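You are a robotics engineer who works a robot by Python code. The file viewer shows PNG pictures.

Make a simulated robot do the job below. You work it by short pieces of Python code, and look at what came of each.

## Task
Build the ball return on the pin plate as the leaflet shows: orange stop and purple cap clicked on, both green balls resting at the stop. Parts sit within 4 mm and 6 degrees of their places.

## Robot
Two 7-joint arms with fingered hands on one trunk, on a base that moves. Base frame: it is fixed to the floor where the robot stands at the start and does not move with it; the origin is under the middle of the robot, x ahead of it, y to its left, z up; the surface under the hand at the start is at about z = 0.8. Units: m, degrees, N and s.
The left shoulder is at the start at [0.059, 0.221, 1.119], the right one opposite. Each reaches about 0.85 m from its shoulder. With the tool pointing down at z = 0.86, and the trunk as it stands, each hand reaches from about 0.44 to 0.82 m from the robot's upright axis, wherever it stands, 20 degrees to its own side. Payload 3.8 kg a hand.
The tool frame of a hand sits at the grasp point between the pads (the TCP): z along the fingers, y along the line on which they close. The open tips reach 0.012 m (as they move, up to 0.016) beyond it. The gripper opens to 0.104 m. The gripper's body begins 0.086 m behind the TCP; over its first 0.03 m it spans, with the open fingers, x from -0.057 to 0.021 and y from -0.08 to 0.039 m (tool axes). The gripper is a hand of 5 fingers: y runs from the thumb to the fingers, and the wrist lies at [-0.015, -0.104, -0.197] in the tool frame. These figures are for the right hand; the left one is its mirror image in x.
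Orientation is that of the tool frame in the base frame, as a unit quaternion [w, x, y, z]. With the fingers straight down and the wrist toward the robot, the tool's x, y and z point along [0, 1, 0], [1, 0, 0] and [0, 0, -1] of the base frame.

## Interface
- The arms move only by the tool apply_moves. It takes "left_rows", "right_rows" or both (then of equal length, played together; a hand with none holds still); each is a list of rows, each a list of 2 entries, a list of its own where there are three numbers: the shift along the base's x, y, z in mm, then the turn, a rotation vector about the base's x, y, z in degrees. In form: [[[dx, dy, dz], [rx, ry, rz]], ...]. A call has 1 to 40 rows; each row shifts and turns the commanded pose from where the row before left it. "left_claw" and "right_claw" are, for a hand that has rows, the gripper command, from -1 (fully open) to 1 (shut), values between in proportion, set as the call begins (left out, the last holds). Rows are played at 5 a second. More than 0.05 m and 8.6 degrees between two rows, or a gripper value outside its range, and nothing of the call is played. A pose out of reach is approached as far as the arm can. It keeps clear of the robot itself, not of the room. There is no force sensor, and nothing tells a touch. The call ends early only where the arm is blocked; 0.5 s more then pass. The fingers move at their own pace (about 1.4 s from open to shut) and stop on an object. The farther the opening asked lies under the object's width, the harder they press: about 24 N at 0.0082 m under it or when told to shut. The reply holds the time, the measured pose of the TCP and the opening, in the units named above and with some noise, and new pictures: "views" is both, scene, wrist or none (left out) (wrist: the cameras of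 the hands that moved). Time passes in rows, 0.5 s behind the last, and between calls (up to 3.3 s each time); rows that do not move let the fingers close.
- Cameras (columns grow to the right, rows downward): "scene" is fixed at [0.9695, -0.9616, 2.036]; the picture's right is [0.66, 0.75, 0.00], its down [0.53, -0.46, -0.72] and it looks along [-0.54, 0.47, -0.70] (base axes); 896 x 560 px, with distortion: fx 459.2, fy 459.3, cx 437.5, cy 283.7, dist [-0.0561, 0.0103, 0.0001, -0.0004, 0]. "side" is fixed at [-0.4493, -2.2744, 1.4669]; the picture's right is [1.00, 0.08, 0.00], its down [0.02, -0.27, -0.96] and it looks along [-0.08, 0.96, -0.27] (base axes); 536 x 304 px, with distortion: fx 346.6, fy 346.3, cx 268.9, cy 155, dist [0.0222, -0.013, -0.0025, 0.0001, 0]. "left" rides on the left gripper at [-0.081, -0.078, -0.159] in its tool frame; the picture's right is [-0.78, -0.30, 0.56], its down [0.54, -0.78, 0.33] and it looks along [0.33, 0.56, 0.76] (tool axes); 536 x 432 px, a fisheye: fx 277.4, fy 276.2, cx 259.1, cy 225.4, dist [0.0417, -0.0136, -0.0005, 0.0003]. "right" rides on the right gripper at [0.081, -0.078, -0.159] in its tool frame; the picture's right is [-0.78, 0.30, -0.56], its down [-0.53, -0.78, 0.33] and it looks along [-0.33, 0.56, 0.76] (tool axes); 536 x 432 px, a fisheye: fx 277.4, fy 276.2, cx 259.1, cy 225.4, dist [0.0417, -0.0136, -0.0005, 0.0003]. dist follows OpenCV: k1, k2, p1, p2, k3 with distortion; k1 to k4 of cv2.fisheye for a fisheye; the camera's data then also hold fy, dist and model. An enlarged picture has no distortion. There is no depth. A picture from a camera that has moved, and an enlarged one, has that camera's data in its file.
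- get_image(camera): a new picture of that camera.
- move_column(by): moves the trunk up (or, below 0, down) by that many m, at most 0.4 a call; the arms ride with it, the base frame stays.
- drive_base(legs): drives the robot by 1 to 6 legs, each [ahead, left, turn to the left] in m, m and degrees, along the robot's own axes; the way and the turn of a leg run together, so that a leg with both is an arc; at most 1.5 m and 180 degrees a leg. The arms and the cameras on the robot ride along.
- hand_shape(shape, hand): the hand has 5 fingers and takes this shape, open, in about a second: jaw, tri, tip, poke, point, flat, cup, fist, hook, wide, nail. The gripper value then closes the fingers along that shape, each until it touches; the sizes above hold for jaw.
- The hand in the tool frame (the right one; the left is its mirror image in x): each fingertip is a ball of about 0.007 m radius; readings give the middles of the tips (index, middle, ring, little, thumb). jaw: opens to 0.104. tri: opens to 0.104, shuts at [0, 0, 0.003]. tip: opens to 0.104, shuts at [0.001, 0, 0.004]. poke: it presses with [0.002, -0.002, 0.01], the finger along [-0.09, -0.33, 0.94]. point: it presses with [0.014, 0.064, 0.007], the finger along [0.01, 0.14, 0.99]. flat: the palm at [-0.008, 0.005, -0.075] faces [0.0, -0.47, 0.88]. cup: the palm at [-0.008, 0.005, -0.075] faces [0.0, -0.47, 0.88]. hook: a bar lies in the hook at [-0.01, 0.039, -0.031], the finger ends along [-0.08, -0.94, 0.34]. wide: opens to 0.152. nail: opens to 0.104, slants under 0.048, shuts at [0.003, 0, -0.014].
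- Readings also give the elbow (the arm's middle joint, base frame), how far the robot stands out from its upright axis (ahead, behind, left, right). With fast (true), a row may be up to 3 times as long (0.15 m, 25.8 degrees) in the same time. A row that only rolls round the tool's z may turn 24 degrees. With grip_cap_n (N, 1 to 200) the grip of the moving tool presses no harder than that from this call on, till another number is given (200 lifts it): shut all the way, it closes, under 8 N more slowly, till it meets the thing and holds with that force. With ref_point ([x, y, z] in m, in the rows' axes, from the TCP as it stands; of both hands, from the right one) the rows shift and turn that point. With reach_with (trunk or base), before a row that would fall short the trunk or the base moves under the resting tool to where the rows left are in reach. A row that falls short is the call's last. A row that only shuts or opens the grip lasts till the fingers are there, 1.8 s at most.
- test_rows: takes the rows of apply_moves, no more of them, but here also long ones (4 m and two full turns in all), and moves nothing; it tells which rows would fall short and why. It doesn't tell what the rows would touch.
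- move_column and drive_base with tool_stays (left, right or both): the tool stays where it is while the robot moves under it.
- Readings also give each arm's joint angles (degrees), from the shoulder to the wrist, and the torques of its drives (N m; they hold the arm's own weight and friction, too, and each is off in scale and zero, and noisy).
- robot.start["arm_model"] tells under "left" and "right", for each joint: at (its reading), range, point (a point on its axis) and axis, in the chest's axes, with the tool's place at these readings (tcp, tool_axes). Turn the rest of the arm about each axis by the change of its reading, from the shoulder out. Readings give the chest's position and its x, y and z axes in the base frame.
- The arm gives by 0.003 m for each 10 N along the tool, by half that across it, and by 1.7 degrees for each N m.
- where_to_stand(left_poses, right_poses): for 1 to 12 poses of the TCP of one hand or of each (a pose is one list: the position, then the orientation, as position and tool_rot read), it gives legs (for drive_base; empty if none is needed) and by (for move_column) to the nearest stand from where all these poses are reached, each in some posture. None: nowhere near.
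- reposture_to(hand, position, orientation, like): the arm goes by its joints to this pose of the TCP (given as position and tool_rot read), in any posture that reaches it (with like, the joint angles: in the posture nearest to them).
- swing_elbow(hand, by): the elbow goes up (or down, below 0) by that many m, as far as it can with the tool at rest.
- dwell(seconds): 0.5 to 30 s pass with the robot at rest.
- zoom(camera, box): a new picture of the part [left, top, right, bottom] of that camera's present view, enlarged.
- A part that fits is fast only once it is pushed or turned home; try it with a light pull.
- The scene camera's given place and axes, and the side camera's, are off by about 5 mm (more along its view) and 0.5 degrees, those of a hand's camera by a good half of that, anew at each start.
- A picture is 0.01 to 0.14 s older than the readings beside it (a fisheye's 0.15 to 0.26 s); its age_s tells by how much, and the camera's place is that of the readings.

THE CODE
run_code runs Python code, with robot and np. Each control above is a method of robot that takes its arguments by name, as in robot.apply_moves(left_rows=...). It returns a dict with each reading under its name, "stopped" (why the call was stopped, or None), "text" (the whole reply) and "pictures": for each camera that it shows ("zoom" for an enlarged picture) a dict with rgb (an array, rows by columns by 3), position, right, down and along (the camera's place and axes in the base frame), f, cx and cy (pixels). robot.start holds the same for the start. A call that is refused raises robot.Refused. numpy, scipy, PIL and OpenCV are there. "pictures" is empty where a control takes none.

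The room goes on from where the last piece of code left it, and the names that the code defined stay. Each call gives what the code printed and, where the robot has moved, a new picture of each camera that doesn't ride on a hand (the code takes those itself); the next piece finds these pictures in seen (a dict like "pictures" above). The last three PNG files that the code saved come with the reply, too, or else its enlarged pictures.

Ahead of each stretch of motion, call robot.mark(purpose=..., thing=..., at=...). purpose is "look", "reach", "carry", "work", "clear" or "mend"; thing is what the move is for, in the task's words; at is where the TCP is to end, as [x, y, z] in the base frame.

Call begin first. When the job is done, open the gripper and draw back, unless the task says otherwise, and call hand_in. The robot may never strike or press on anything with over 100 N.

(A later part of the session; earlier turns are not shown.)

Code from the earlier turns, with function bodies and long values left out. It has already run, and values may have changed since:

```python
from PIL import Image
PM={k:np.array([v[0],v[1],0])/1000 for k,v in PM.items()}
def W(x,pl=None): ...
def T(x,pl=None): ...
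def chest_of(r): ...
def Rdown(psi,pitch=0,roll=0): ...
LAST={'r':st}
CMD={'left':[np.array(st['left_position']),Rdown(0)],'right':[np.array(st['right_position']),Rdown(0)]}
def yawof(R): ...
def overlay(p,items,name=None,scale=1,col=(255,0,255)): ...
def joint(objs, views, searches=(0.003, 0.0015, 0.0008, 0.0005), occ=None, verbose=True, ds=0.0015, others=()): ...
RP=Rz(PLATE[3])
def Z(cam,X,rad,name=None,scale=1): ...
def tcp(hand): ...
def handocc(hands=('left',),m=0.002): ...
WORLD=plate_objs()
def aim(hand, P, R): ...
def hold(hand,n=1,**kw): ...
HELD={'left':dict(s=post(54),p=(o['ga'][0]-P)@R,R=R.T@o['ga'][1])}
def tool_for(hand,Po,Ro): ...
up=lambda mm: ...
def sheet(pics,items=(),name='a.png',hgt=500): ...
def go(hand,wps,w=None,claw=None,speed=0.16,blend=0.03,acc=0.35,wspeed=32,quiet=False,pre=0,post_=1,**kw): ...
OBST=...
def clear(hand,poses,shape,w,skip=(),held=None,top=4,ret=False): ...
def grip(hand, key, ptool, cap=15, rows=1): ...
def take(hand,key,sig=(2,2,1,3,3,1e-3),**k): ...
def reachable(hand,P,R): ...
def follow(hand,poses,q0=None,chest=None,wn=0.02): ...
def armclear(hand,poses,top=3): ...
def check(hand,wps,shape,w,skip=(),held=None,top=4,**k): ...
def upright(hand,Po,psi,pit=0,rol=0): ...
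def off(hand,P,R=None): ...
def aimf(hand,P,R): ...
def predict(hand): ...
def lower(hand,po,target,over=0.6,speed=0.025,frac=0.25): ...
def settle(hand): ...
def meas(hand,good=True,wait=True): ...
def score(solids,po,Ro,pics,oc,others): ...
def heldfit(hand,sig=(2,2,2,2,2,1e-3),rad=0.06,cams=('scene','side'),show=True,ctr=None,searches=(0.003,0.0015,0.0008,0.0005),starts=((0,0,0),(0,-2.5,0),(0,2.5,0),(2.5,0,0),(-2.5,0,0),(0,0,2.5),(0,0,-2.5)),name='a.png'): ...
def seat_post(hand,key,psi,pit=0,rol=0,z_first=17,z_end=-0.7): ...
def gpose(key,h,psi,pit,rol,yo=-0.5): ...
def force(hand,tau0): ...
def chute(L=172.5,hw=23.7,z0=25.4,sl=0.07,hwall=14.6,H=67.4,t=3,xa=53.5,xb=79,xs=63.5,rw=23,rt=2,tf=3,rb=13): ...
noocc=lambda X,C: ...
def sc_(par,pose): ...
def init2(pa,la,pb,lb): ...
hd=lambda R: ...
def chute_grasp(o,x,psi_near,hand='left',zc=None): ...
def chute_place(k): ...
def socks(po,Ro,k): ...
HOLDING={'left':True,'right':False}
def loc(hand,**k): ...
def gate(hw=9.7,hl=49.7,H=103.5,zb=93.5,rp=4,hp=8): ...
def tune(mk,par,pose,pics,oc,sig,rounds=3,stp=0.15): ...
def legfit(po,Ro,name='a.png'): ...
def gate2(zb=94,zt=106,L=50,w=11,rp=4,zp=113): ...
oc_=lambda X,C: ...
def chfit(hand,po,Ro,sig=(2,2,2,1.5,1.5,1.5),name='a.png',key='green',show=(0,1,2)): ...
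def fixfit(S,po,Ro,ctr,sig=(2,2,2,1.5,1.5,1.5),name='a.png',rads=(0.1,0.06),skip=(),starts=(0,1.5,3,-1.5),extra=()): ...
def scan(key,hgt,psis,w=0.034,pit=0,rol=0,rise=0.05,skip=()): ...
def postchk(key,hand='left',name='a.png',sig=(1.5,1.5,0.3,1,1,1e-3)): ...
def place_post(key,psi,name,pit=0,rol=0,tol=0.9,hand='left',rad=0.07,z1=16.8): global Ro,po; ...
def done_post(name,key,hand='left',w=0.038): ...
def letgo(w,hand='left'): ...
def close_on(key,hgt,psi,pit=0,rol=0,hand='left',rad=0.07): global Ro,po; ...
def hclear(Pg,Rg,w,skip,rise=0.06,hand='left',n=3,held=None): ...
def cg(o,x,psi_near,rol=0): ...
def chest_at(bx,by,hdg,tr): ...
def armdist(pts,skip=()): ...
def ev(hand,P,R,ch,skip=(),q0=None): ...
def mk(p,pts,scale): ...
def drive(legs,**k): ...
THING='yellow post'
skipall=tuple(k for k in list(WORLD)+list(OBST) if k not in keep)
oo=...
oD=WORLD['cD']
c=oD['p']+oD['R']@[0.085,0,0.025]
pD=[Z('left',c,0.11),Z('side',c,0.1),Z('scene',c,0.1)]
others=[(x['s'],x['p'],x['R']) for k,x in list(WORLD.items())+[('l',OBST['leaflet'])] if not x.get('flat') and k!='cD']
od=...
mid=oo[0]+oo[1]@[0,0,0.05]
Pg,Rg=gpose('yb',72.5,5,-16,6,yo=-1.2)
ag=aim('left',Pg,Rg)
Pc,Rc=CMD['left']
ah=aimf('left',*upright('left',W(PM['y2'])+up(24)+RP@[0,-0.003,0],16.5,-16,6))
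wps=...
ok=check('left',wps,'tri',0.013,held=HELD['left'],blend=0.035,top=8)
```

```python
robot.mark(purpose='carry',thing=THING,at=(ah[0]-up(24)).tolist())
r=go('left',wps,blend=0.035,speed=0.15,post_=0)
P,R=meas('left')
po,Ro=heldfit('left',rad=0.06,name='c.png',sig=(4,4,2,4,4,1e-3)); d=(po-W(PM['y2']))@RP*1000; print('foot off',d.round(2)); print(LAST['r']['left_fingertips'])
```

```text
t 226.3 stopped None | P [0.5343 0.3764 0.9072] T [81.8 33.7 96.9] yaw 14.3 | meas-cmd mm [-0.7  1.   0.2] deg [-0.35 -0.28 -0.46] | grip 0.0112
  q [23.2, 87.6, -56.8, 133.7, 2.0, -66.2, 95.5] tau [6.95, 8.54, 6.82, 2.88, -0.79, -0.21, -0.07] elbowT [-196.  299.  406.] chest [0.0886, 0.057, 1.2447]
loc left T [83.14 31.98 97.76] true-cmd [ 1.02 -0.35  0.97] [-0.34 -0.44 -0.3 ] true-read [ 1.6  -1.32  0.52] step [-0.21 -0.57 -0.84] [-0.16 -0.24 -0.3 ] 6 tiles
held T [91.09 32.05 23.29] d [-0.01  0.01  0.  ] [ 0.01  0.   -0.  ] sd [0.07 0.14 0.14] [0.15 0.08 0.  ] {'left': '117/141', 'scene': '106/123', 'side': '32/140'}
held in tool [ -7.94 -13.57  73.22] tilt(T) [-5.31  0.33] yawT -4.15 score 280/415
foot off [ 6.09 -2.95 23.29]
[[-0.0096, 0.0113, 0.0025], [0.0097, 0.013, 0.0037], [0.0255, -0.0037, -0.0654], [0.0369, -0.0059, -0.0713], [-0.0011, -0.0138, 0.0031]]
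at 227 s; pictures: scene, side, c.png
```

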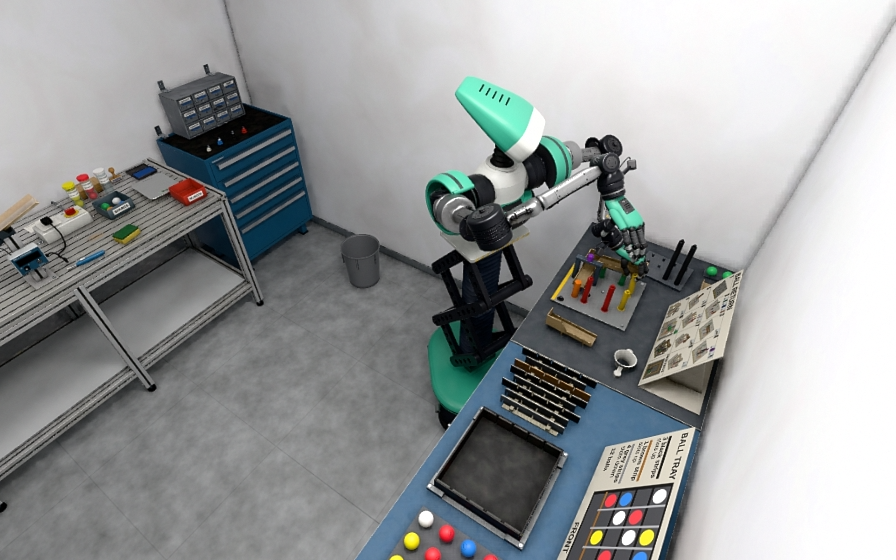

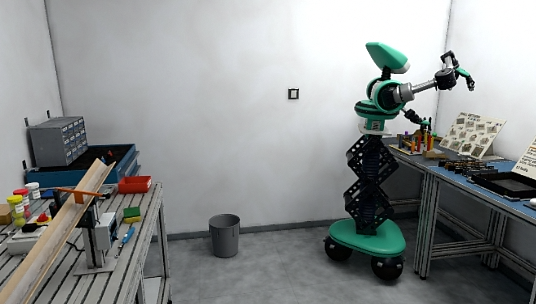

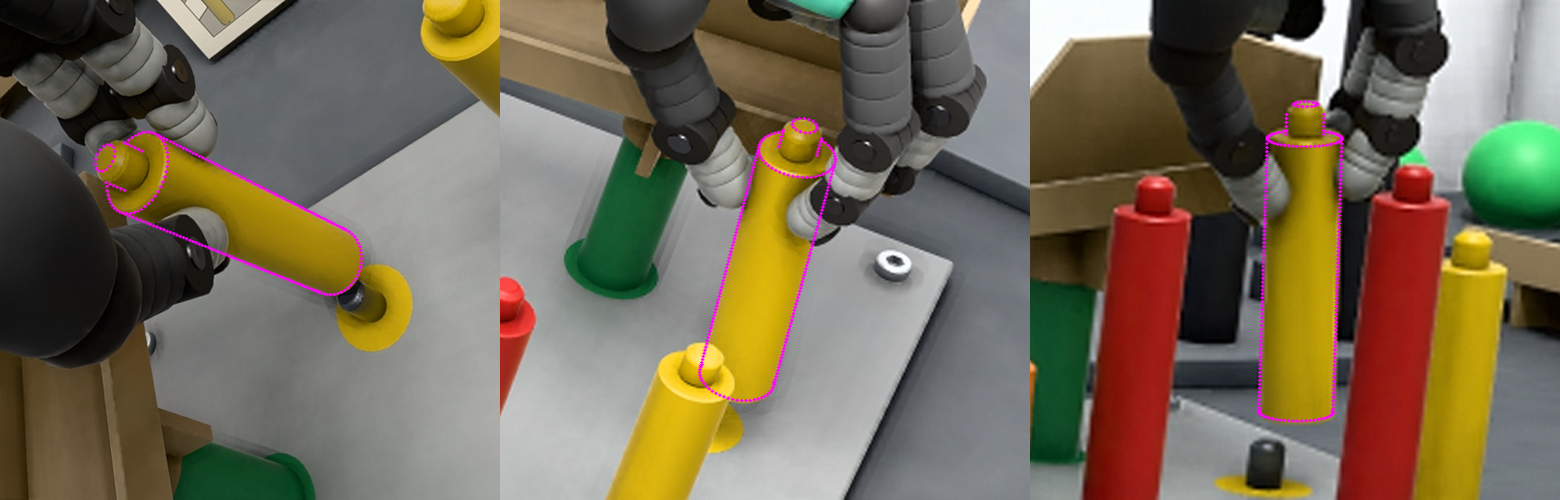

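```python
print(LAST['r']['left_fingertips'])
for psi in (15,17,19,21,23,25):
    P_,R_=upright('left',W(PM['y2'])+up(0.9),psi,-16,6)
    print(psi,round(yawof(R_),1),[(round(s_[0][1][0]*1000,1),(s_[0][1][2]*1000).round().tolist()) for s_ in (clear('left',[(P_+up(30),R_),(P_,R_)],'tri',w_,skip=skipall,ret=True) for w_ in (0.011,0.030))])
P,R=tcp('left'); p=Z('left',W([0.10,0.07,0.11]),0.07)
c=W([0.10,0.065,0.115]); sheet([Z('scene',c,0.06),Z('side',c,0.06)],[(WORLD['CG']['s'],WORLD['CG']['p'],WORLD['CG']['R'])],'b.png',hgt=700)
```

```text
[[-0.0096, 0.0113, 0.0025], [0.0097, 0.013, 0.0037], [0.0255, -0.0037, -0.0654], [0.0369, -0.0059, -0.0713], [-0.0011, -0.0138, 0.0031]]
15 13.2 [(np.float64(3.7), [29.0, 18.0, -46.0]), (np.float64(3.7), [29.0, 18.0, -46.0])]
17 15.2 [(np.float64(4.4), [29.0, 18.0, -46.0]), (np.float64(4.4), [29.0, 18.0, -46.0])]
19 17.2 [(np.float64(5.0), [14.0, 24.0, -9.0]), (np.float64(4.7), [14.0, 34.0, -9.0])]
21 19.2 [(np.float64(4.3), [14.0, 24.0, -9.0]), (np.float64(3.7), [14.0, 34.0, -9.0])]
23 21.2 [(np.float64(3.7), [14.0, 24.0, -9.0]), (np.float64(2.7), [14.0, 34.0, -9.0])]
25 23.2 [(np.float64(3.0), [14.0, 24.0, -9.0]), (np.float64(1.7), [14.0, 34.0, -9.0])]
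at 227 s; pictures: b.png
```

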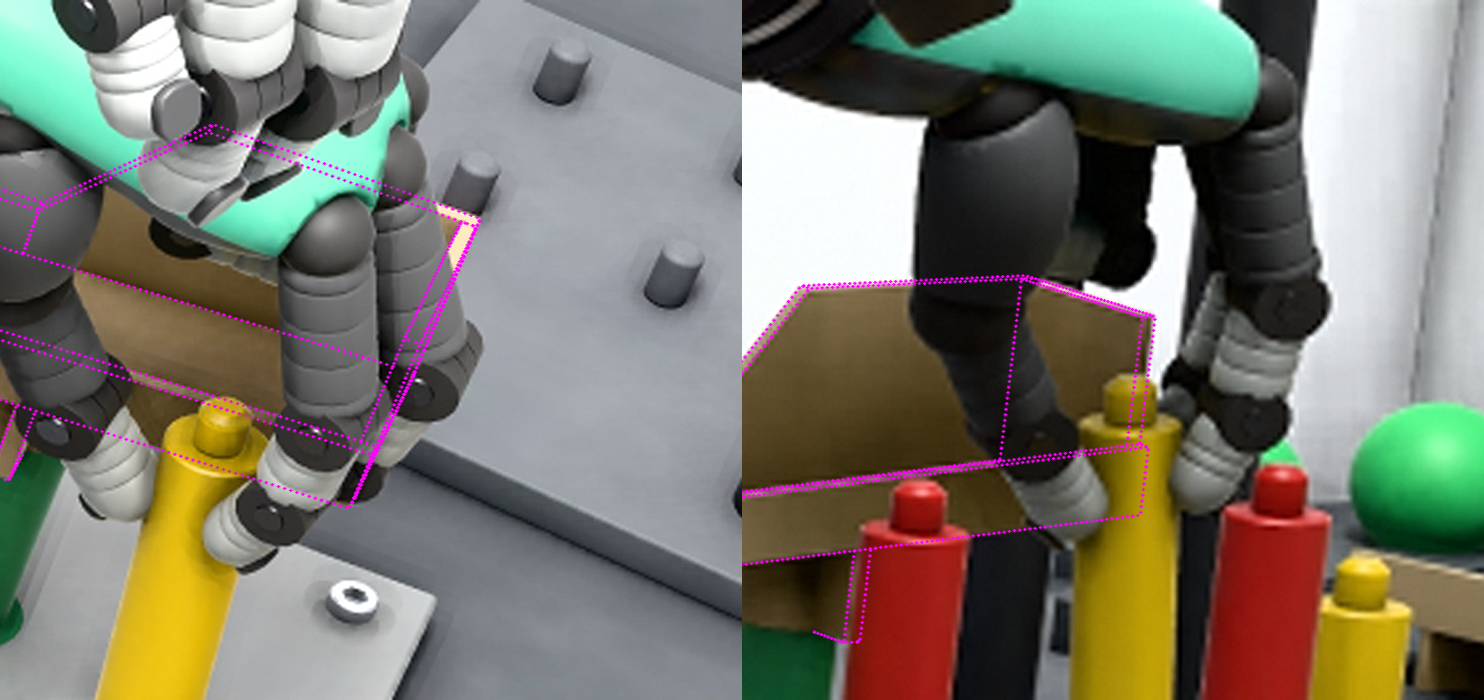

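```python
place_post('y2',18.5,'Y2',pit=-16,rol=6,rad=0.06)
```

```text
t 227.9 stopped None | P [0.5351 0.3772 0.8997] T [82.8 34.3 89.4] yaw 16.6 | meas-cmd mm [-0.1 -0.9 -1.3] deg [-0.5  -0.4  -0.39] | grip 0.0112
  q [25.0, 85.7, -55.2, 131.6, 11.1, -67.4, 90.5] tau [7.12, 7.99, 6.8, 2.67, -0.8, -0.12, 0.02] elbowT [-191.  295.  399.] chest [0.0887, 0.057, 1.2447]
loc left T [83.56 33.72 91.17] true-cmd [ 0.79 -1.19  0.46] [-0.49 -0.56 -0.23] true-read [ 0.86 -0.43  1.53] step [-0.28 -0.75  0.68] [-0.15 -0.13  0.06] 6 tiles
held T [84.69 34.2  16.29] d [0.   0.05 0.02] [ 0.05 -0.01 -0.  ] sd [0.07 0.15 0.14] [0.16 0.08 0.  ] {'left': '116/138', 'scene': '105/118', 'side': '18/142'}
held in tool [ -7.77 -13.53  73.24] tilt(T) [-0.09  0.04] yawT -1.78 score 259/412
foot off [-0.31 -0.8  16.29]
t 229.8 stopped None | P [0.535  0.378  0.8858] T [82.9 35.1 75.5] yaw 16.8 | meas-cmd mm [-0.3 -0.9  1.9] deg [-0.22 -0.2  -0.19] | grip 0.0102
  q [23.9, 83.9, -56.0, 129.6, 8.9, -66.9, 90.9] tau [6.1, 7.57, 5.37, 2.01, -0.48, -0.25, -0.17] elbowT [-186.  292.  385.] chest [0.0882, 0.0566, 1.2447]
loc left T [84.38 34.5  75.7 ] true-cmd [ 1.29 -1.07  2.08] [-0.22 -0.27 -0.27] true-read [ 1.45 -0.17  0.16] step [ 0.39 -0.21  0.82] [ 0.19  0.21 -0.04] 6 tiles
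force [ 0.3 -0.3  2.6]
held T [84.74 35.09  0.72] d [-0.   -0.01 -0.03] [-0.04  0.02  0.  ] sd [0.08 0.13 0.13] [0.14 0.1  0.  ] {'left': '129/134', 'scene': '94/107', 'side': '33/140'}
held in tool [ -8.07 -14.06  73.21] tilt(T) [0.42 0.5 ] yawT -1.82 score 276/399
seated off [-0.26  0.09  0.72]
at 230 s; pictures: scene, side, b.png, a.png
```

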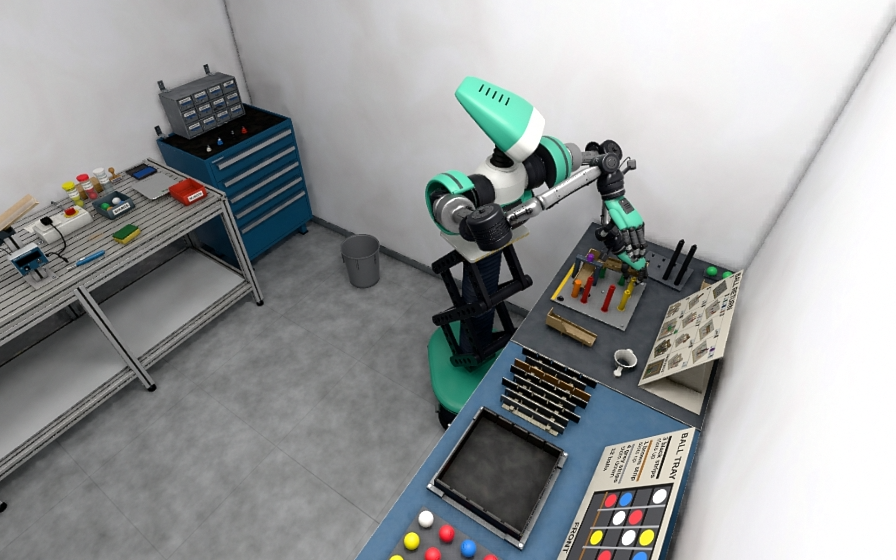

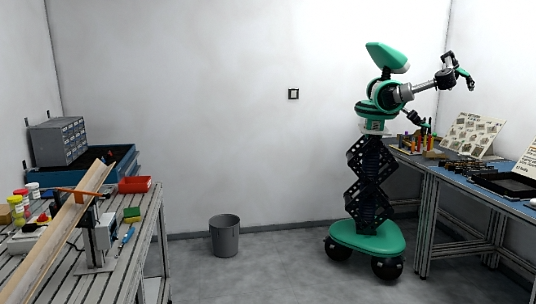

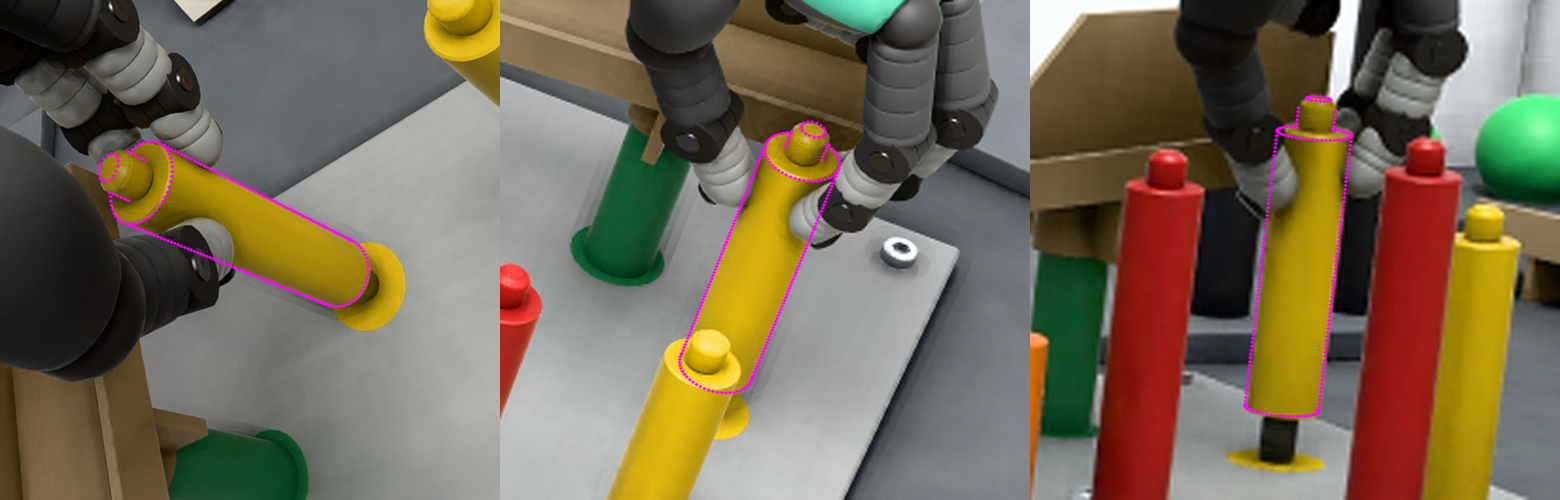

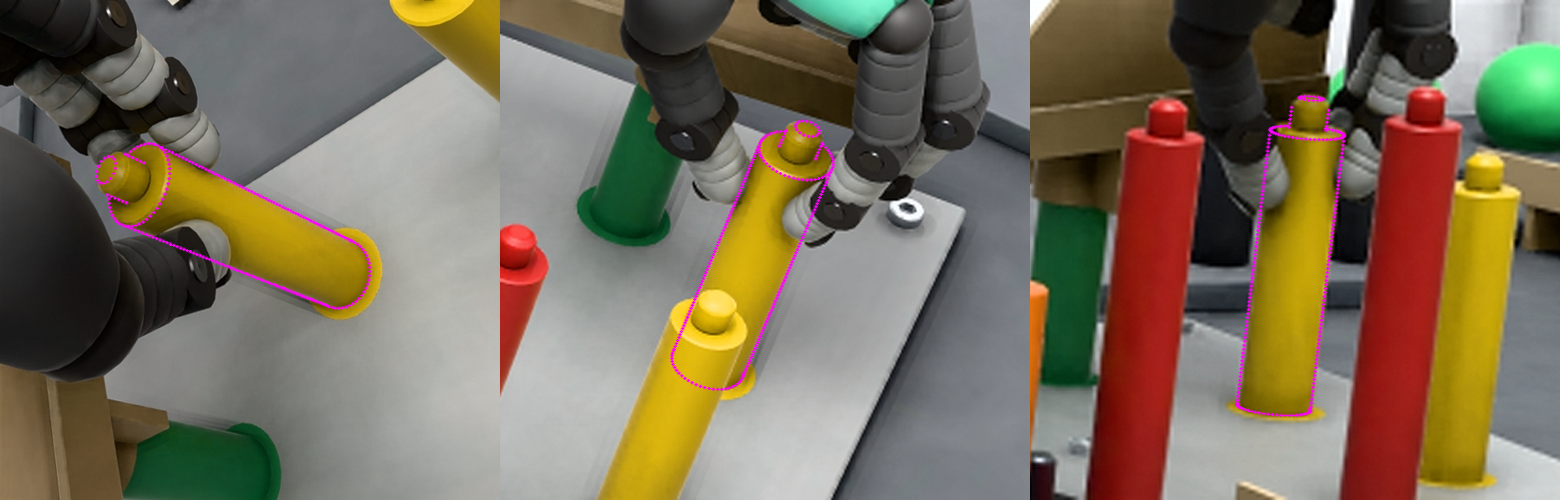

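```python
done_post('Y2','y2')
print(hclear(*tcp('left'),0.062,('Y2',)))
Pc,Rc=CMD['left']
for x_,rol in ((88,22),(80,21),(76,20)):
    Dg=cg(WORLD['cD'],x_,15,rol); ag=aimf('left',*Dg)
    wps=[(Pc+up(70)+RP@[0,-0.004,0],Rc),(W([0.22,0.09,0.165]),Rdown(15,-4,rol-4)),(ag[0]+up(85)+RP@[-0.01,-0.004,0],ag[1]),ag]
    print(x_,rol); ok=check('left',wps,'tri',0.062,blend=0.04,top=8)
print(OBST['leaflet']['s'][0].V*1000, T(OBST['leaflet']['p']))
```

```text
[('CG', 4.5), ('G1', 35.0), ('GATE', 51.5)]
88 22
clear: hand-cD 4.0 @0.95 [-9, 38, 3]; hand-CG 5.0 @0.00 [29, 19, -49]; hand-table 14.3 @1.00 [-9, 38, 3]; hand-leaflet 15.0 @0.61 [-15, 49, -35]; hand-Y2 17.9 @0.00 [23, 16, -38]; hand-kb 19.6 @0.97 [15, -79, -163]; hand-G1 33.2 @0.00 [0, -38, 2]; hand-rack 38.8 @1.00 [0, -40, -4]
arm: [(17, 'kb'), (37, 'ka'), (49, 'leaflet')] end q [ 54.  44. -50.  38.  31. -43.  19.] elbowT [-78. 144. 304.] max err 0.0000 min margin 9
17 rows: every row is in reach
80 21
clear: hand-cD 3.1 @0.93 [-9, 38, 3]; hand-CG 5.0 @0.00 [29, 19, -49]; hand-leaflet 12.5 @0.63 [-15, 49, -35]; hand-table 15.0 @1.00 [-9, 38, 3]; hand-Y2 17.9 @0.00 [23, 16, -38]; hand-kb 24.3 @0.98 [15, -79, -163]; hand-G1 33.2 @0.00 [0, -38, 2]; hand-rack 39.8 @1.00 [0, -40, -4]
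arm: [(22, 'kb'), (41, 'ka'), (49, 'leaflet')] end q [ 54.  44. -50.  39.  32. -44.  20.] elbowT [-78. 145. 304.] max err 0.0000 min margin 9
17 rows: every row is in reach
76 20
clear: hand-cD 2.1 @0.92 [-9, 38, 3]; hand-CG 5.0 @0.00 [29, 19, -49]; hand-leaflet 11.5 @0.63 [-15, 49, -35]; hand-table 15.4 @1.00 [-9, 38, 3]; hand-Y2 17.9 @0.00 [23, 16, -38]; hand-kb 25.4 @0.98 [15, -79, -163]; hand-G1 33.2 @0.00 [0, -38, 2]; hand-rack 40.2 @1.00 [0, -40, -4]
arm: [(23, 'kb'), (42, 'ka'), (50, 'leaflet')] end q [ 54.  44. -50.  39.  33. -44.  19.] elbowT [-79. 145. 304.] max err 0.0000 min margin 9
17 rows: every row is in reach
[[   0. -430.    0.]
 [ 160. -430.    0.]
 [ 155. -430.  275.]
 [   0.   10.    0.]
 [ 160.   10.    0.]
 [ 155.   10.  275.]] [ 0.2334  0.0734 -0.01  ]
at 230 s; pictures: scene, side
```

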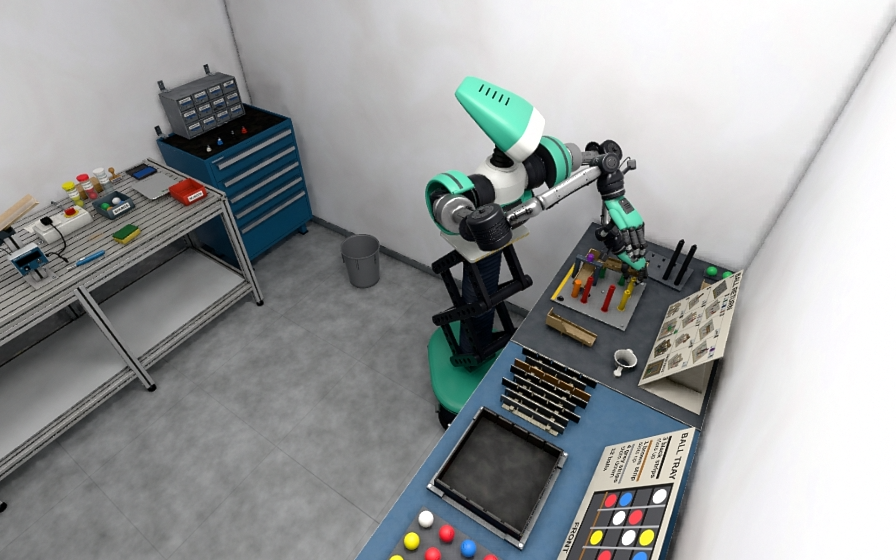

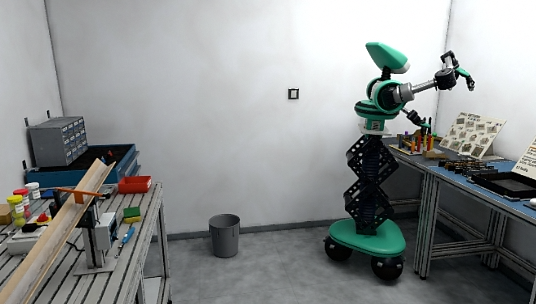

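```python
Dg=cg(WORLD['cD'],66,15,16); ag=aimf('left',*Dg)
wps=[(Pc+up(70)+RP@[0,-0.004,0],Rc),(W([0.205,0.10,0.17]),Rdown(15,-4,14)),(ag[0]+up(95)+RP@[-0.006,0.004,0],ag[1]),ag]
ok=check('left',wps,'tri',0.064,blend=0.04,top=8)
hD=dict(s=WORLD['cD']['s'],p=(WORLD['cD']['p']-Dg[0])@Dg[1],R=Dg[1].T@WORLD['cD']['R']); Pt_,Rt_=chute_place('yellow'); Pt_=Pt_+up(0.9); R2=Rt_@hD['R'].T; Dp=(Pt_-R2@hD['p'],R2)
print(hclear(*Dp,0.064,('cD',),n=5)); print(hclear(Dp[0]+RP@[-0.005,-0.005,0.012],Dp[1],0.046,('cD',),n=6,held=hD))
print(ev('left',*Dp,chest_of(LAST['r'])),ev('left',Dp[0]+up(60),Dp[1],chest_of(LAST['r'])))
```

```text
clear: hand-cD 4.4 @0.90 [-9, 39, 3]; hand-CG 5.0 @0.00 [29, 19, -49]; hand-table 16.7 @1.00 [-9, 39, 3]; hand-Y2 17.9 @0.00 [23, 16, -38]; hand-leaflet 20.7 @0.62 [-15, 50, -35]; hand-kb 23.8 @0.97 [15, -79, -163]; hand-G1 33.2 @0.00 [0, -39, 2]; hand-rack 40.6 @1.00 [0, -41, -4]
arm: [(21, 'kb'), (40, 'ka'), (52, 'leaflet')] end q [ 53.  44. -48.  40.  37. -44.  18.] elbowT [-80. 148. 304.] max err 0.0000 min margin 9
17 rows: every row is in reach
[('R1', 18.4), ('Y1', 30.0), ('CG', 65.2), ('Y2', 69.2), ('R2', 73.7)]
[('Y1', 2.1), ('Y2', 2.2), ('CG', 5.1), ('R1', 12.6), ('R1', 19.9), ('Y1', 28.5)]
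ok q4 123 q6 -94 m20 (132, 'R2') ok q4 127 q6 -98 m16 (130, 'wall')
at 230 s; pictures: scene, side
```

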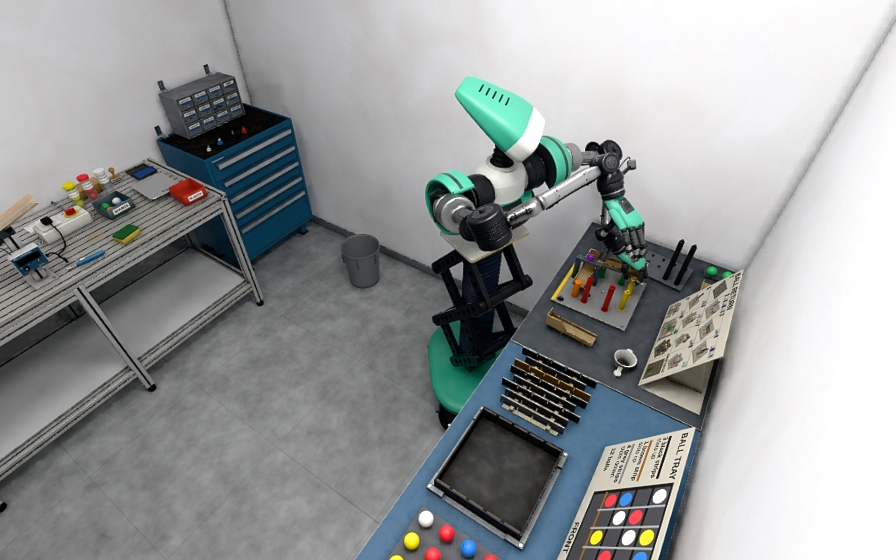

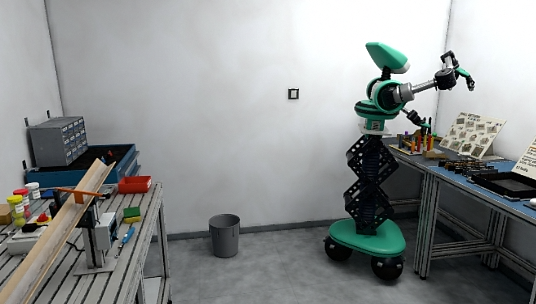

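```python
wps=[(Pc+up(70)+RP@[0,-0.004,0],Rc),(W([0.205,0.10,0.17]),Rdown(15,-4,14)),(ag[0]+up(95)+RP@[-0.004,0.004,0],ag[1]),(ag[0]+up(28),ag[1])]
ok=check('left',wps,'tri',0.070,blend=0.04,top=5)
if ok:
    letgo(0.034); THING='chute for the yellow posts'; robot.mark(purpose='reach',thing=THING,at=ag[0].tolist())
    r=go('left',wps,w=0.070,blend=0.04,speed=0.14,post_=0); P,R=meas('left')
    oD=WORLD['cD']; c=oD['p']+oD['R']@[0.075,0,0.025]
    pD=[Z('left',c,0.1),Z('side',c+up(60),0.15),Z('scene',c+up(100),0.2)]
    others=[(x['s'],x['p'],x['R']) for k,x in list(WORLD.items())+[('l',OBST['leaflet'])] if not x.get('flat') and k!='cD']
    od=joint({'c':dict(s=oD['s'],p=oD['p'],R=oD['R'],sig=(2,2,1,0.05,0.05,1))},{p['cam']:dict(pics=[p]) for p in pD[:1]},occ=handocc(('left','right')),searches=(0.003,0.0015,0.0008,0.0005),others=others)['c']
    sheet(pD,[(oD['s'],*od)],'b.png')
```

```text
clear: hand-CG 5.0 @0.00 [29, 19, -49]; hand-cD 9.1 @0.95 [-9, 42, 3]; hand-Y2 17.9 @0.00 [23, 16, -38]; hand-leaflet 19.2 @0.66 [-15, 53, -35]; hand-kb 26.4 @1.00 [15, -66, -146]
arm: [(33, 'kb'), (51, 'ka'), (60, 'wall')] end q [ 53.  48. -48.  46.  37. -48.  19.] elbowT [-84. 164. 312.] max err 0.0000 min margin 9
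16 rows: every row is in reach
t 236.0 stopped None | P [0.7485 0.5719 0.8581] T [339.8 166.1  47.8] yaw 15.0 | meas-cmd mm [ 0.3 -0.6 -0.1] deg [-0.21 -0.2  -0.27] | grip 0.0695
  q [53.1, 48.1, -47.7, 47.0, 37.6, -48.0, 18.6] tau [14.19, 6.68, 5.53, 3.5, -0.42, 0.72, 0.05] elbowT [-84. 166. 312.] chest [0.0886, 0.057, 1.2452]
loc left T [340.95 166.02  49.09] true-cmd [ 1.36 -0.37  1.18] [-0.32 -0.28 -0.1 ] true-read [1.2  0.08 1.05] step [-0.31  0.4   0.66] [-0.05 -0.04 -0.  ] 2 tiles
c T [340.7  101.37 -10.41] d [ 0.2   0.85 -0.52] [ 0.   -0.01  0.1 ] sd [0.13 0.28 0.27] [0.05 0.05 0.1 ] {'left': '333/363'}
at 236 s; pictures: scene, side, b.png
```

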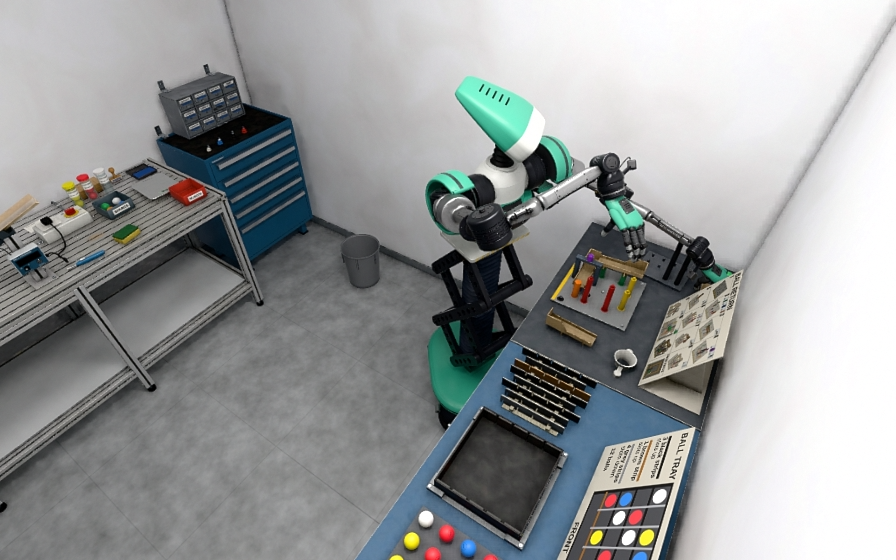

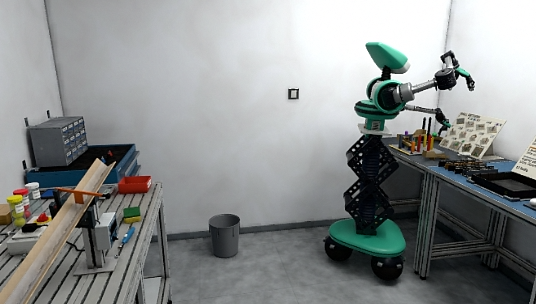

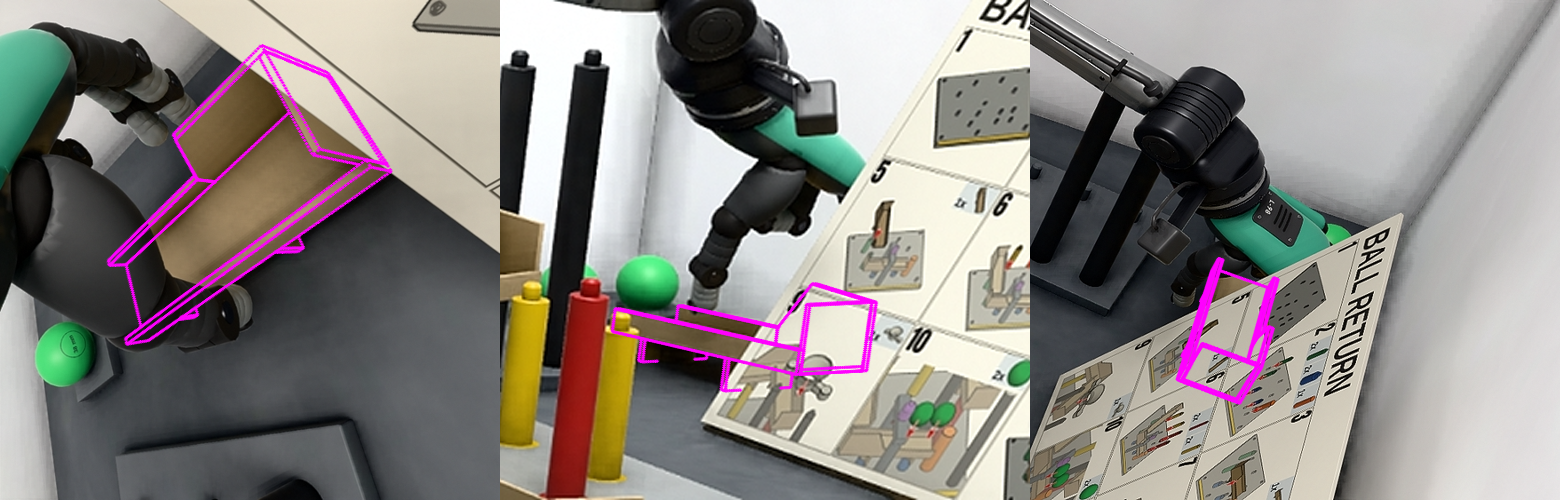

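```python
WORLD['cD'].update(p=od[0].copy(),R=od[1].copy())
Dg=cg(WORLD['cD'],66,15,16); ag=aim('left',Dg[0]-up(0.5)+Dg[1]@[0,0.001,0],Dg[1])
r=go('left',[ag],speed=0.06,post_=0)
r=hold('left',1,claw=1,grip_cap_n=15); robot.dwell(seconds=0.7)
WORLD['_l']=OBST['leaflet']|{'flat':False}
o_=WORLD.pop('cD'); WORLD.pop('_l'); P,R=loc('left'); c=o_['p']+o_['R']@[0.075,0,0.025]
pD=[Z('left',c,0.1),Z('side',c,0.1)]
od=joint({'c':dict(s=o_['s'],p=o_['p'],R=o_['R'],sig=(2,2,1,1,1,1))},{p['cam']:dict(pics=[p]) for p in pD},occ=handocc(('left','right')),searches=(0.003,0.0015,0.0008,0.0005),others=others)['c']
HELD['left']=dict(s=o_['s'],p=(od[0]-P)@R,R=R.T@od[1]); HOLDING['left']=True; sheet(pD,[(o_['s'],*od)],'b.png'); print(HELD['left']['p']*1000,LAST['r']['left_fingertips'])
Pc,Rc=CMD['left']
ah=aimf('left',*tool_for('left',Pt_+RP@[-0.006,-0.005,0.028],Rt_))
wps=[(Pc+up(120)+RP@[-0.004,0.004,0],Rc),(Pc+up(238)+RP@[-0.035,0,0],Rc),(W([0.17,0.06,0.255]),Rc),(ah[0]+up(60),ah[1]),ah]
check('left',wps,'tri',0.046,held=HELD['left'],blend=0.04,top=9)
```

```text
t 237.5 stopped None | P [0.7493 0.5721 0.829 ] T [340.7 166.1  18.7] yaw 15.0 | meas-cmd mm [-0.4 -1.3 -0. ] deg [-0.26 -0.25 -0.39] | grip 0.0695
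  q [53.3, 44.1, -47.8, 39.4, 37.1, -43.2, 16.8] tau [14.51, 6.67, 4.32, 3.36, -0.37, 0.7, 0.03] elbowT [-80. 147. 305.] chest [0.0887, 0.0569, 1.2452]
t 239.0 stopped None | P [0.7492 0.5725 0.8295] T [340.7 166.5  19.2] yaw 15.1 | meas-cmd mm [-0.5 -0.9  0.5] deg [-0.25 -0.26 -0.3 ] | grip 0.0429
  q [53.3, 44.2, -47.9, 39.5, 37.0, -43.2, 16.9] tau [14.6, 6.47, 4.45, 2.98, -0.37, 0.71, 0.01] elbowT [-80. 147. 305.] chest [0.0885, 0.057, 1.2452]
loc left T [342.24 166.12  19.82] true-cmd [ 1.14 -0.87  1.04] [-0.32 -0.28 -0.1 ] true-read [1.62 0.02 0.58] step [0. 0. 0.] [0. 0. 0.] 0 tiles
c T [340.5   99.86 -11.09] d [ 0.2  -1.51 -0.68] [0.59 0.1  0.05] sd [0.21 0.34 0.36] [0.17 0.18 0.13] {'left': '165/210', 'side': '99/215'}
[-72.2071  -1.8403  11.4475] [[-0.0097, 0.0279, 0.0032], [0.0092, 0.0277, 0.0036], [0.0253, -0.0079, -0.0572], [0.0365, -0.0079, -0.0641], [0.0005, -0.0298, 0.0023]]
clear: part-table -1.7 @0.00 [-23, -2, 25]; part-CG 5.4 @1.00 [98, 22, 44]; part-leaflet 15.5 @0.00 [-54, 22, -54]; hand-table 15.6 @0.00 [-9, 30, 3]; part-Y1 16.0 @1.00 [-12, 6, 28]; part-Y2 16.6 @1.00 [68, 2, 50]; part-R1 16.6 @1.00 [-38, -26, -3]; hand-leaflet 23.0 @0.00 [15, -66, -146]; hand-kb 24.5 @0.01 [15, -79, -163]
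arm: [(21, 'kb'), (41, 'ka'), (50, 'leaflet')] end q [ 57.  66. -70. 127.  32. -94.  73.] elbowT [-113.  231.  356.] max err 0.0000 min margin 15
22 rows: every row is in reach
at 240 s; pictures: scene, side, b.png
```

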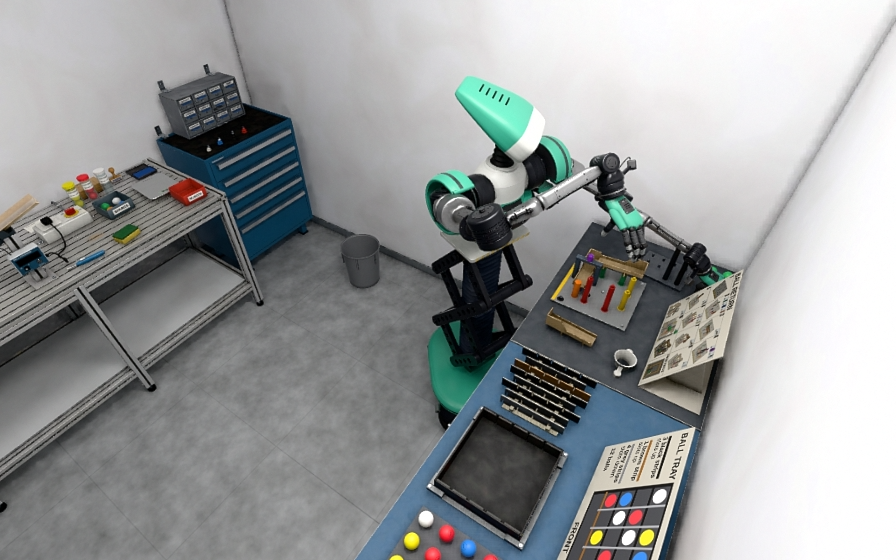

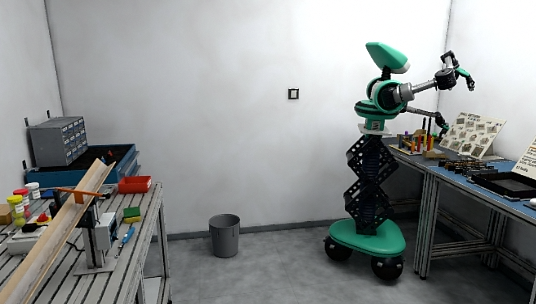

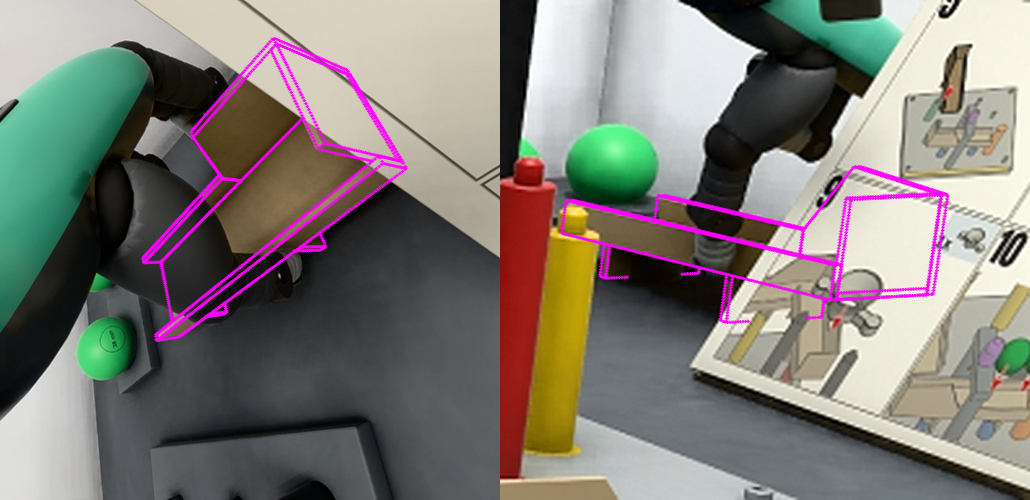

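```python
ah=aimf('left',*tool_for('left',Pt_+RP@[-0.007,-0.007,0.030],Rt_))
wps=[(Pc+up(120)+RP@[-0.004,0.004,0],Rc),(Pc+up(238)+RP@[-0.035,0,0],Rc),(W([0.17,0.06,0.255]),Rc),(ah[0]+up(60),ah[1]),ah]
robot.mark(purpose='carry',thing=THING,at=tool_for('left',Pt_,Rt_)[0].tolist())
r=go('left',wps,blend=0.04,speed=0.14,post_=0)
P,R=meas('left'); h=HELD['left']
o=fixfit(h['s'],P+R@h['p'],R@h['R'],Pt_+Rt_@[0.085,0,0.045],sig=(3,3,3,2,2,2),starts=(0,2.5,-2.5,5)); socks(*o,'yellow')
```

```text
t 245.0 stopped None | P [0.5507 0.2954 0.9546] T [ 76.4 -48.8 144.3] yaw 15.1 | meas-cmd mm [-1.6 -1.5  1.7] deg [-0.23  0.03 -0.11] | grip 0.04
  q [43.7, 62.0, -54.0, 127.1, 28.0, -98.3, 67.2] tau [10.11, 4.53, 7.23, 2.99, -0.9, 0.12, 0.01] elbowT [-122.  228.  322.] chest [0.0881, 0.0564, 1.2437]
loc left T [ 79.58 -49.37 144.56] true-cmd [ 1.6  -1.23  1.87] [-0.05  0.01 -0.1 ] true-read [ 3.32  0.04 -0.18] step [ 0.8   0.08 -0.47] [ 0.16  0.31 -0.02] 5 tiles
0 [  78.32 -117.18  115.97] 837/1430
2.5 [  78.35 -117.28  116.05] 837/1430
-2.5 [  78.23 -116.98  115.82] 831/1432
5 [  78.62 -120.76  116.68] 656/1443
c T [  78.32 -117.28  116.04] d [-0.02 -0.01 -0.01] [-0.01 -0.02 -0.02] sd [0.09 0.11 0.07] [0.06 0.09 0.05] {'scene0': '374/587', 'side1': '391/800'}
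sockets off [array([-7.3, -8.3, 30.7]), array([-8. , -8.3, 28.6])] rot [-1.53  0.12  0.52]
at 246 s; pictures: scene, side, a.png
```

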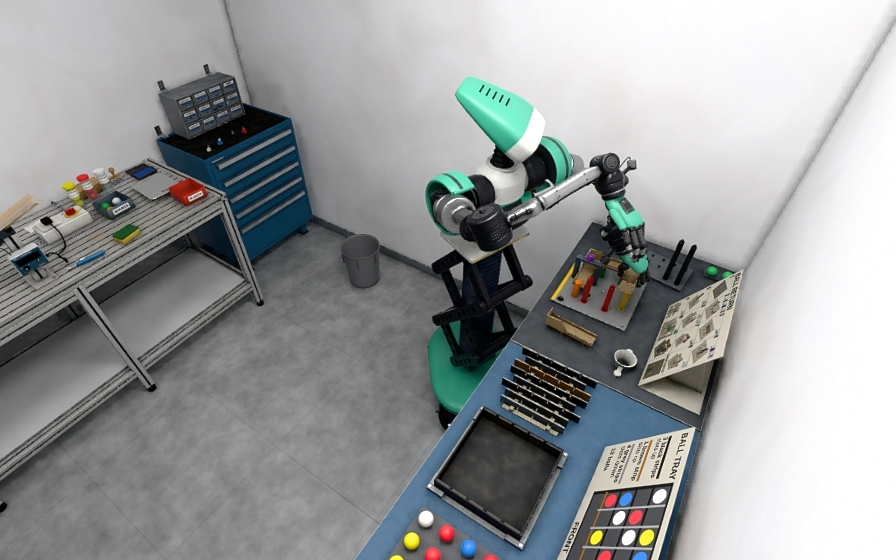

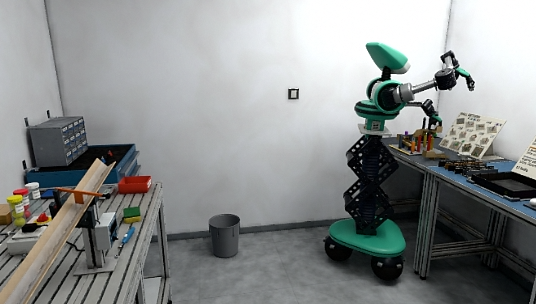

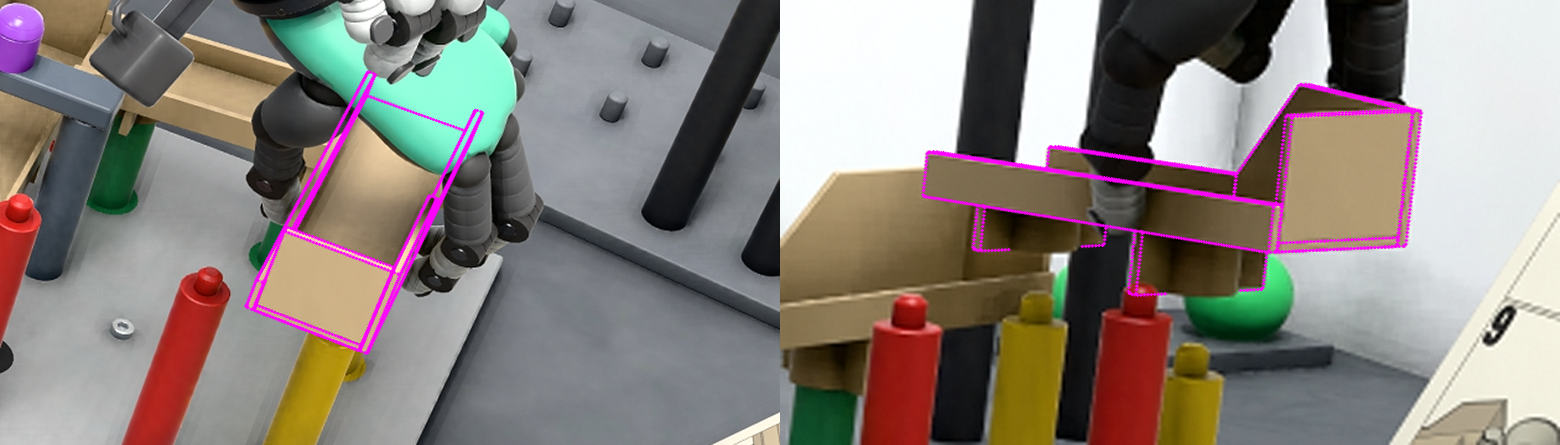

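```python
def sethold(o,hand='left'):
    P,R=tcp(hand); h=HELD[hand]; h['p']=(o[0]-P)@R; h['R']=R.T@o[1]
sethold(o)
a1=aim('left',*tool_for('left',Pt_+RP@[-0.002,-0.0035,0.015],Rt_)); a2=aim('left',*tool_for('left',Pt_+RP@[0,-0.0008,0.0122],Rt_))
r=go('left',[a1,a2],speed=0.025,blend=0.003,acc=0.2,wspeed=10,post_=0)
P,R=meas('left'); c=Pt_+Rt_@[0.085,0,0.03]
o=fixfit(h['s'],P+R@h['p'],R@h['R'],c,starts=(0,2,-2)); socks(*o,'yellow')
pl=Z('left',Pt_+Rt_@[0.06,0,0.03],0.08)
o2=fixfit(h['s'],*o,c,starts=(0,),extra=[pl],name='b.png'); socks(*o2,'yellow')
Image.fromarray(overlay(pl,[(h['s'],*o)]+[(WORLD[k]['s'],WORLD[k]['p'],WORLD[k]['R']) for k in ('Y1','Y2','R1')],None,1.7)).save('b.png')
pp=[Z('scene',W([0.085,-0.005,0.04]),0.06),Z('side',W([0.085,-0.005,0.06]),0.06)]
oy=joint({k:dict(s=WORLD[k]['s'],p=WORLD[k]['p'],R=WORLD[k]['R'],sig=(.5,.5,.3,1,1,1e-3)) for k in ('Y1','Y2')},{p['cam']:dict(pics=[p]) for p in pp+[pl]},occ=handocc(('left','right')),searches=(0.001,0.0005),others=[(h['s'],*o)]+[(WORLD[k]['s'],WORLD[k]['p'],WORLD[k]['R']) for k in ('R1','R2')])
print({k:(T(v[0]+v[1]@[0,0,0.092])*1000).round(2) for k,v in oy.items()})
```

```text
t 246.9 stopped None | P [0.5559 0.3063 0.937 ] T [ 84.3 -39.6 126.7] yaw 14.6 | meas-cmd mm [-1.7  1.1  1.6] deg [-0.12  0.03 -0.14] | grip 0.04
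  q [42.5, 61.9, -55.4, 124.9, 25.6, -95.9, 66.3] tau [10.08, 4.97, 7.01, 3.25, -0.85, 0.05, 0.02] elbowT [-126.  231.  317.] chest [0.0881, 0.0565, 1.2437]
loc left T [ 86.59 -42.65 126.59] true-cmd [ 1.38 -1.25  1.45] [-0.04 -0.06 -0.09] true-read [ 3.13 -2.13 -0.25] step [ 0.37 -1.03 -0.6 ] [ 0.12  0.12 -0.  ] 4 tiles
0 [  84.   -109.15   96.51] 839/1371
2 [  84.01 -109.17   96.52] 839/1372
-2 [  84.01 -108.92   96.34] 842/1371
c T [  83.92 -109.09   96.47] d [-0.04 -0.18  0.14] [-0.04  0.11 -0.02] sd [0.09 0.11 0.07] [0.05 0.09 0.05] {'scene0': '390/556', 'side1': '363/775'}
sockets off [array([-0.2, -0.1, 12.9]), array([ 0.8, -0.1, 12.8])] rot [-0.01  0.57 -0.76]
0 [  83.33 -109.14   96.42] 1226/2019
c T [  83.24 -109.     96.28] d [-0.12  0.11 -0.14] [ 0.05  0.01 -0.08] sd [0.07 0.07 0.06] [0.05 0.08 0.04] {'scene0': '362/561', 'side1': '346/774', 'left2': '417/606'}
sockets off [array([-0.5, -0. , 12.7]), array([ 1.1, -0. , 12.8])] rot [ 0.05  0.61 -1.13]
Y1 T [ 84.92 -45.67   0.62] d [-0.01 -0.23 -0.29] [ 0.16  0.23 -0.  ] sd [0.08 0.16 0.17] [0.29 0.12 0.  ] {'scene': '99/108', 'side': '76/88', 'left': '83/98'}
Y2 T [84.85 34.84  0.62] d [ 0.18 -0.2  -0.1 ] [ 0.13  0.17 -0.  ] sd [0.13 0.27 0.23] [0.83 0.34 0.  ] {'side': '96/164', 'left': '37/53'}
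{'Y1': array([ 85.32, -45.33,  92.62]), 'Y2': array([85.73, 35.37, 92.61])}
at 247 s; pictures: scene, side, a.png, b.png
```

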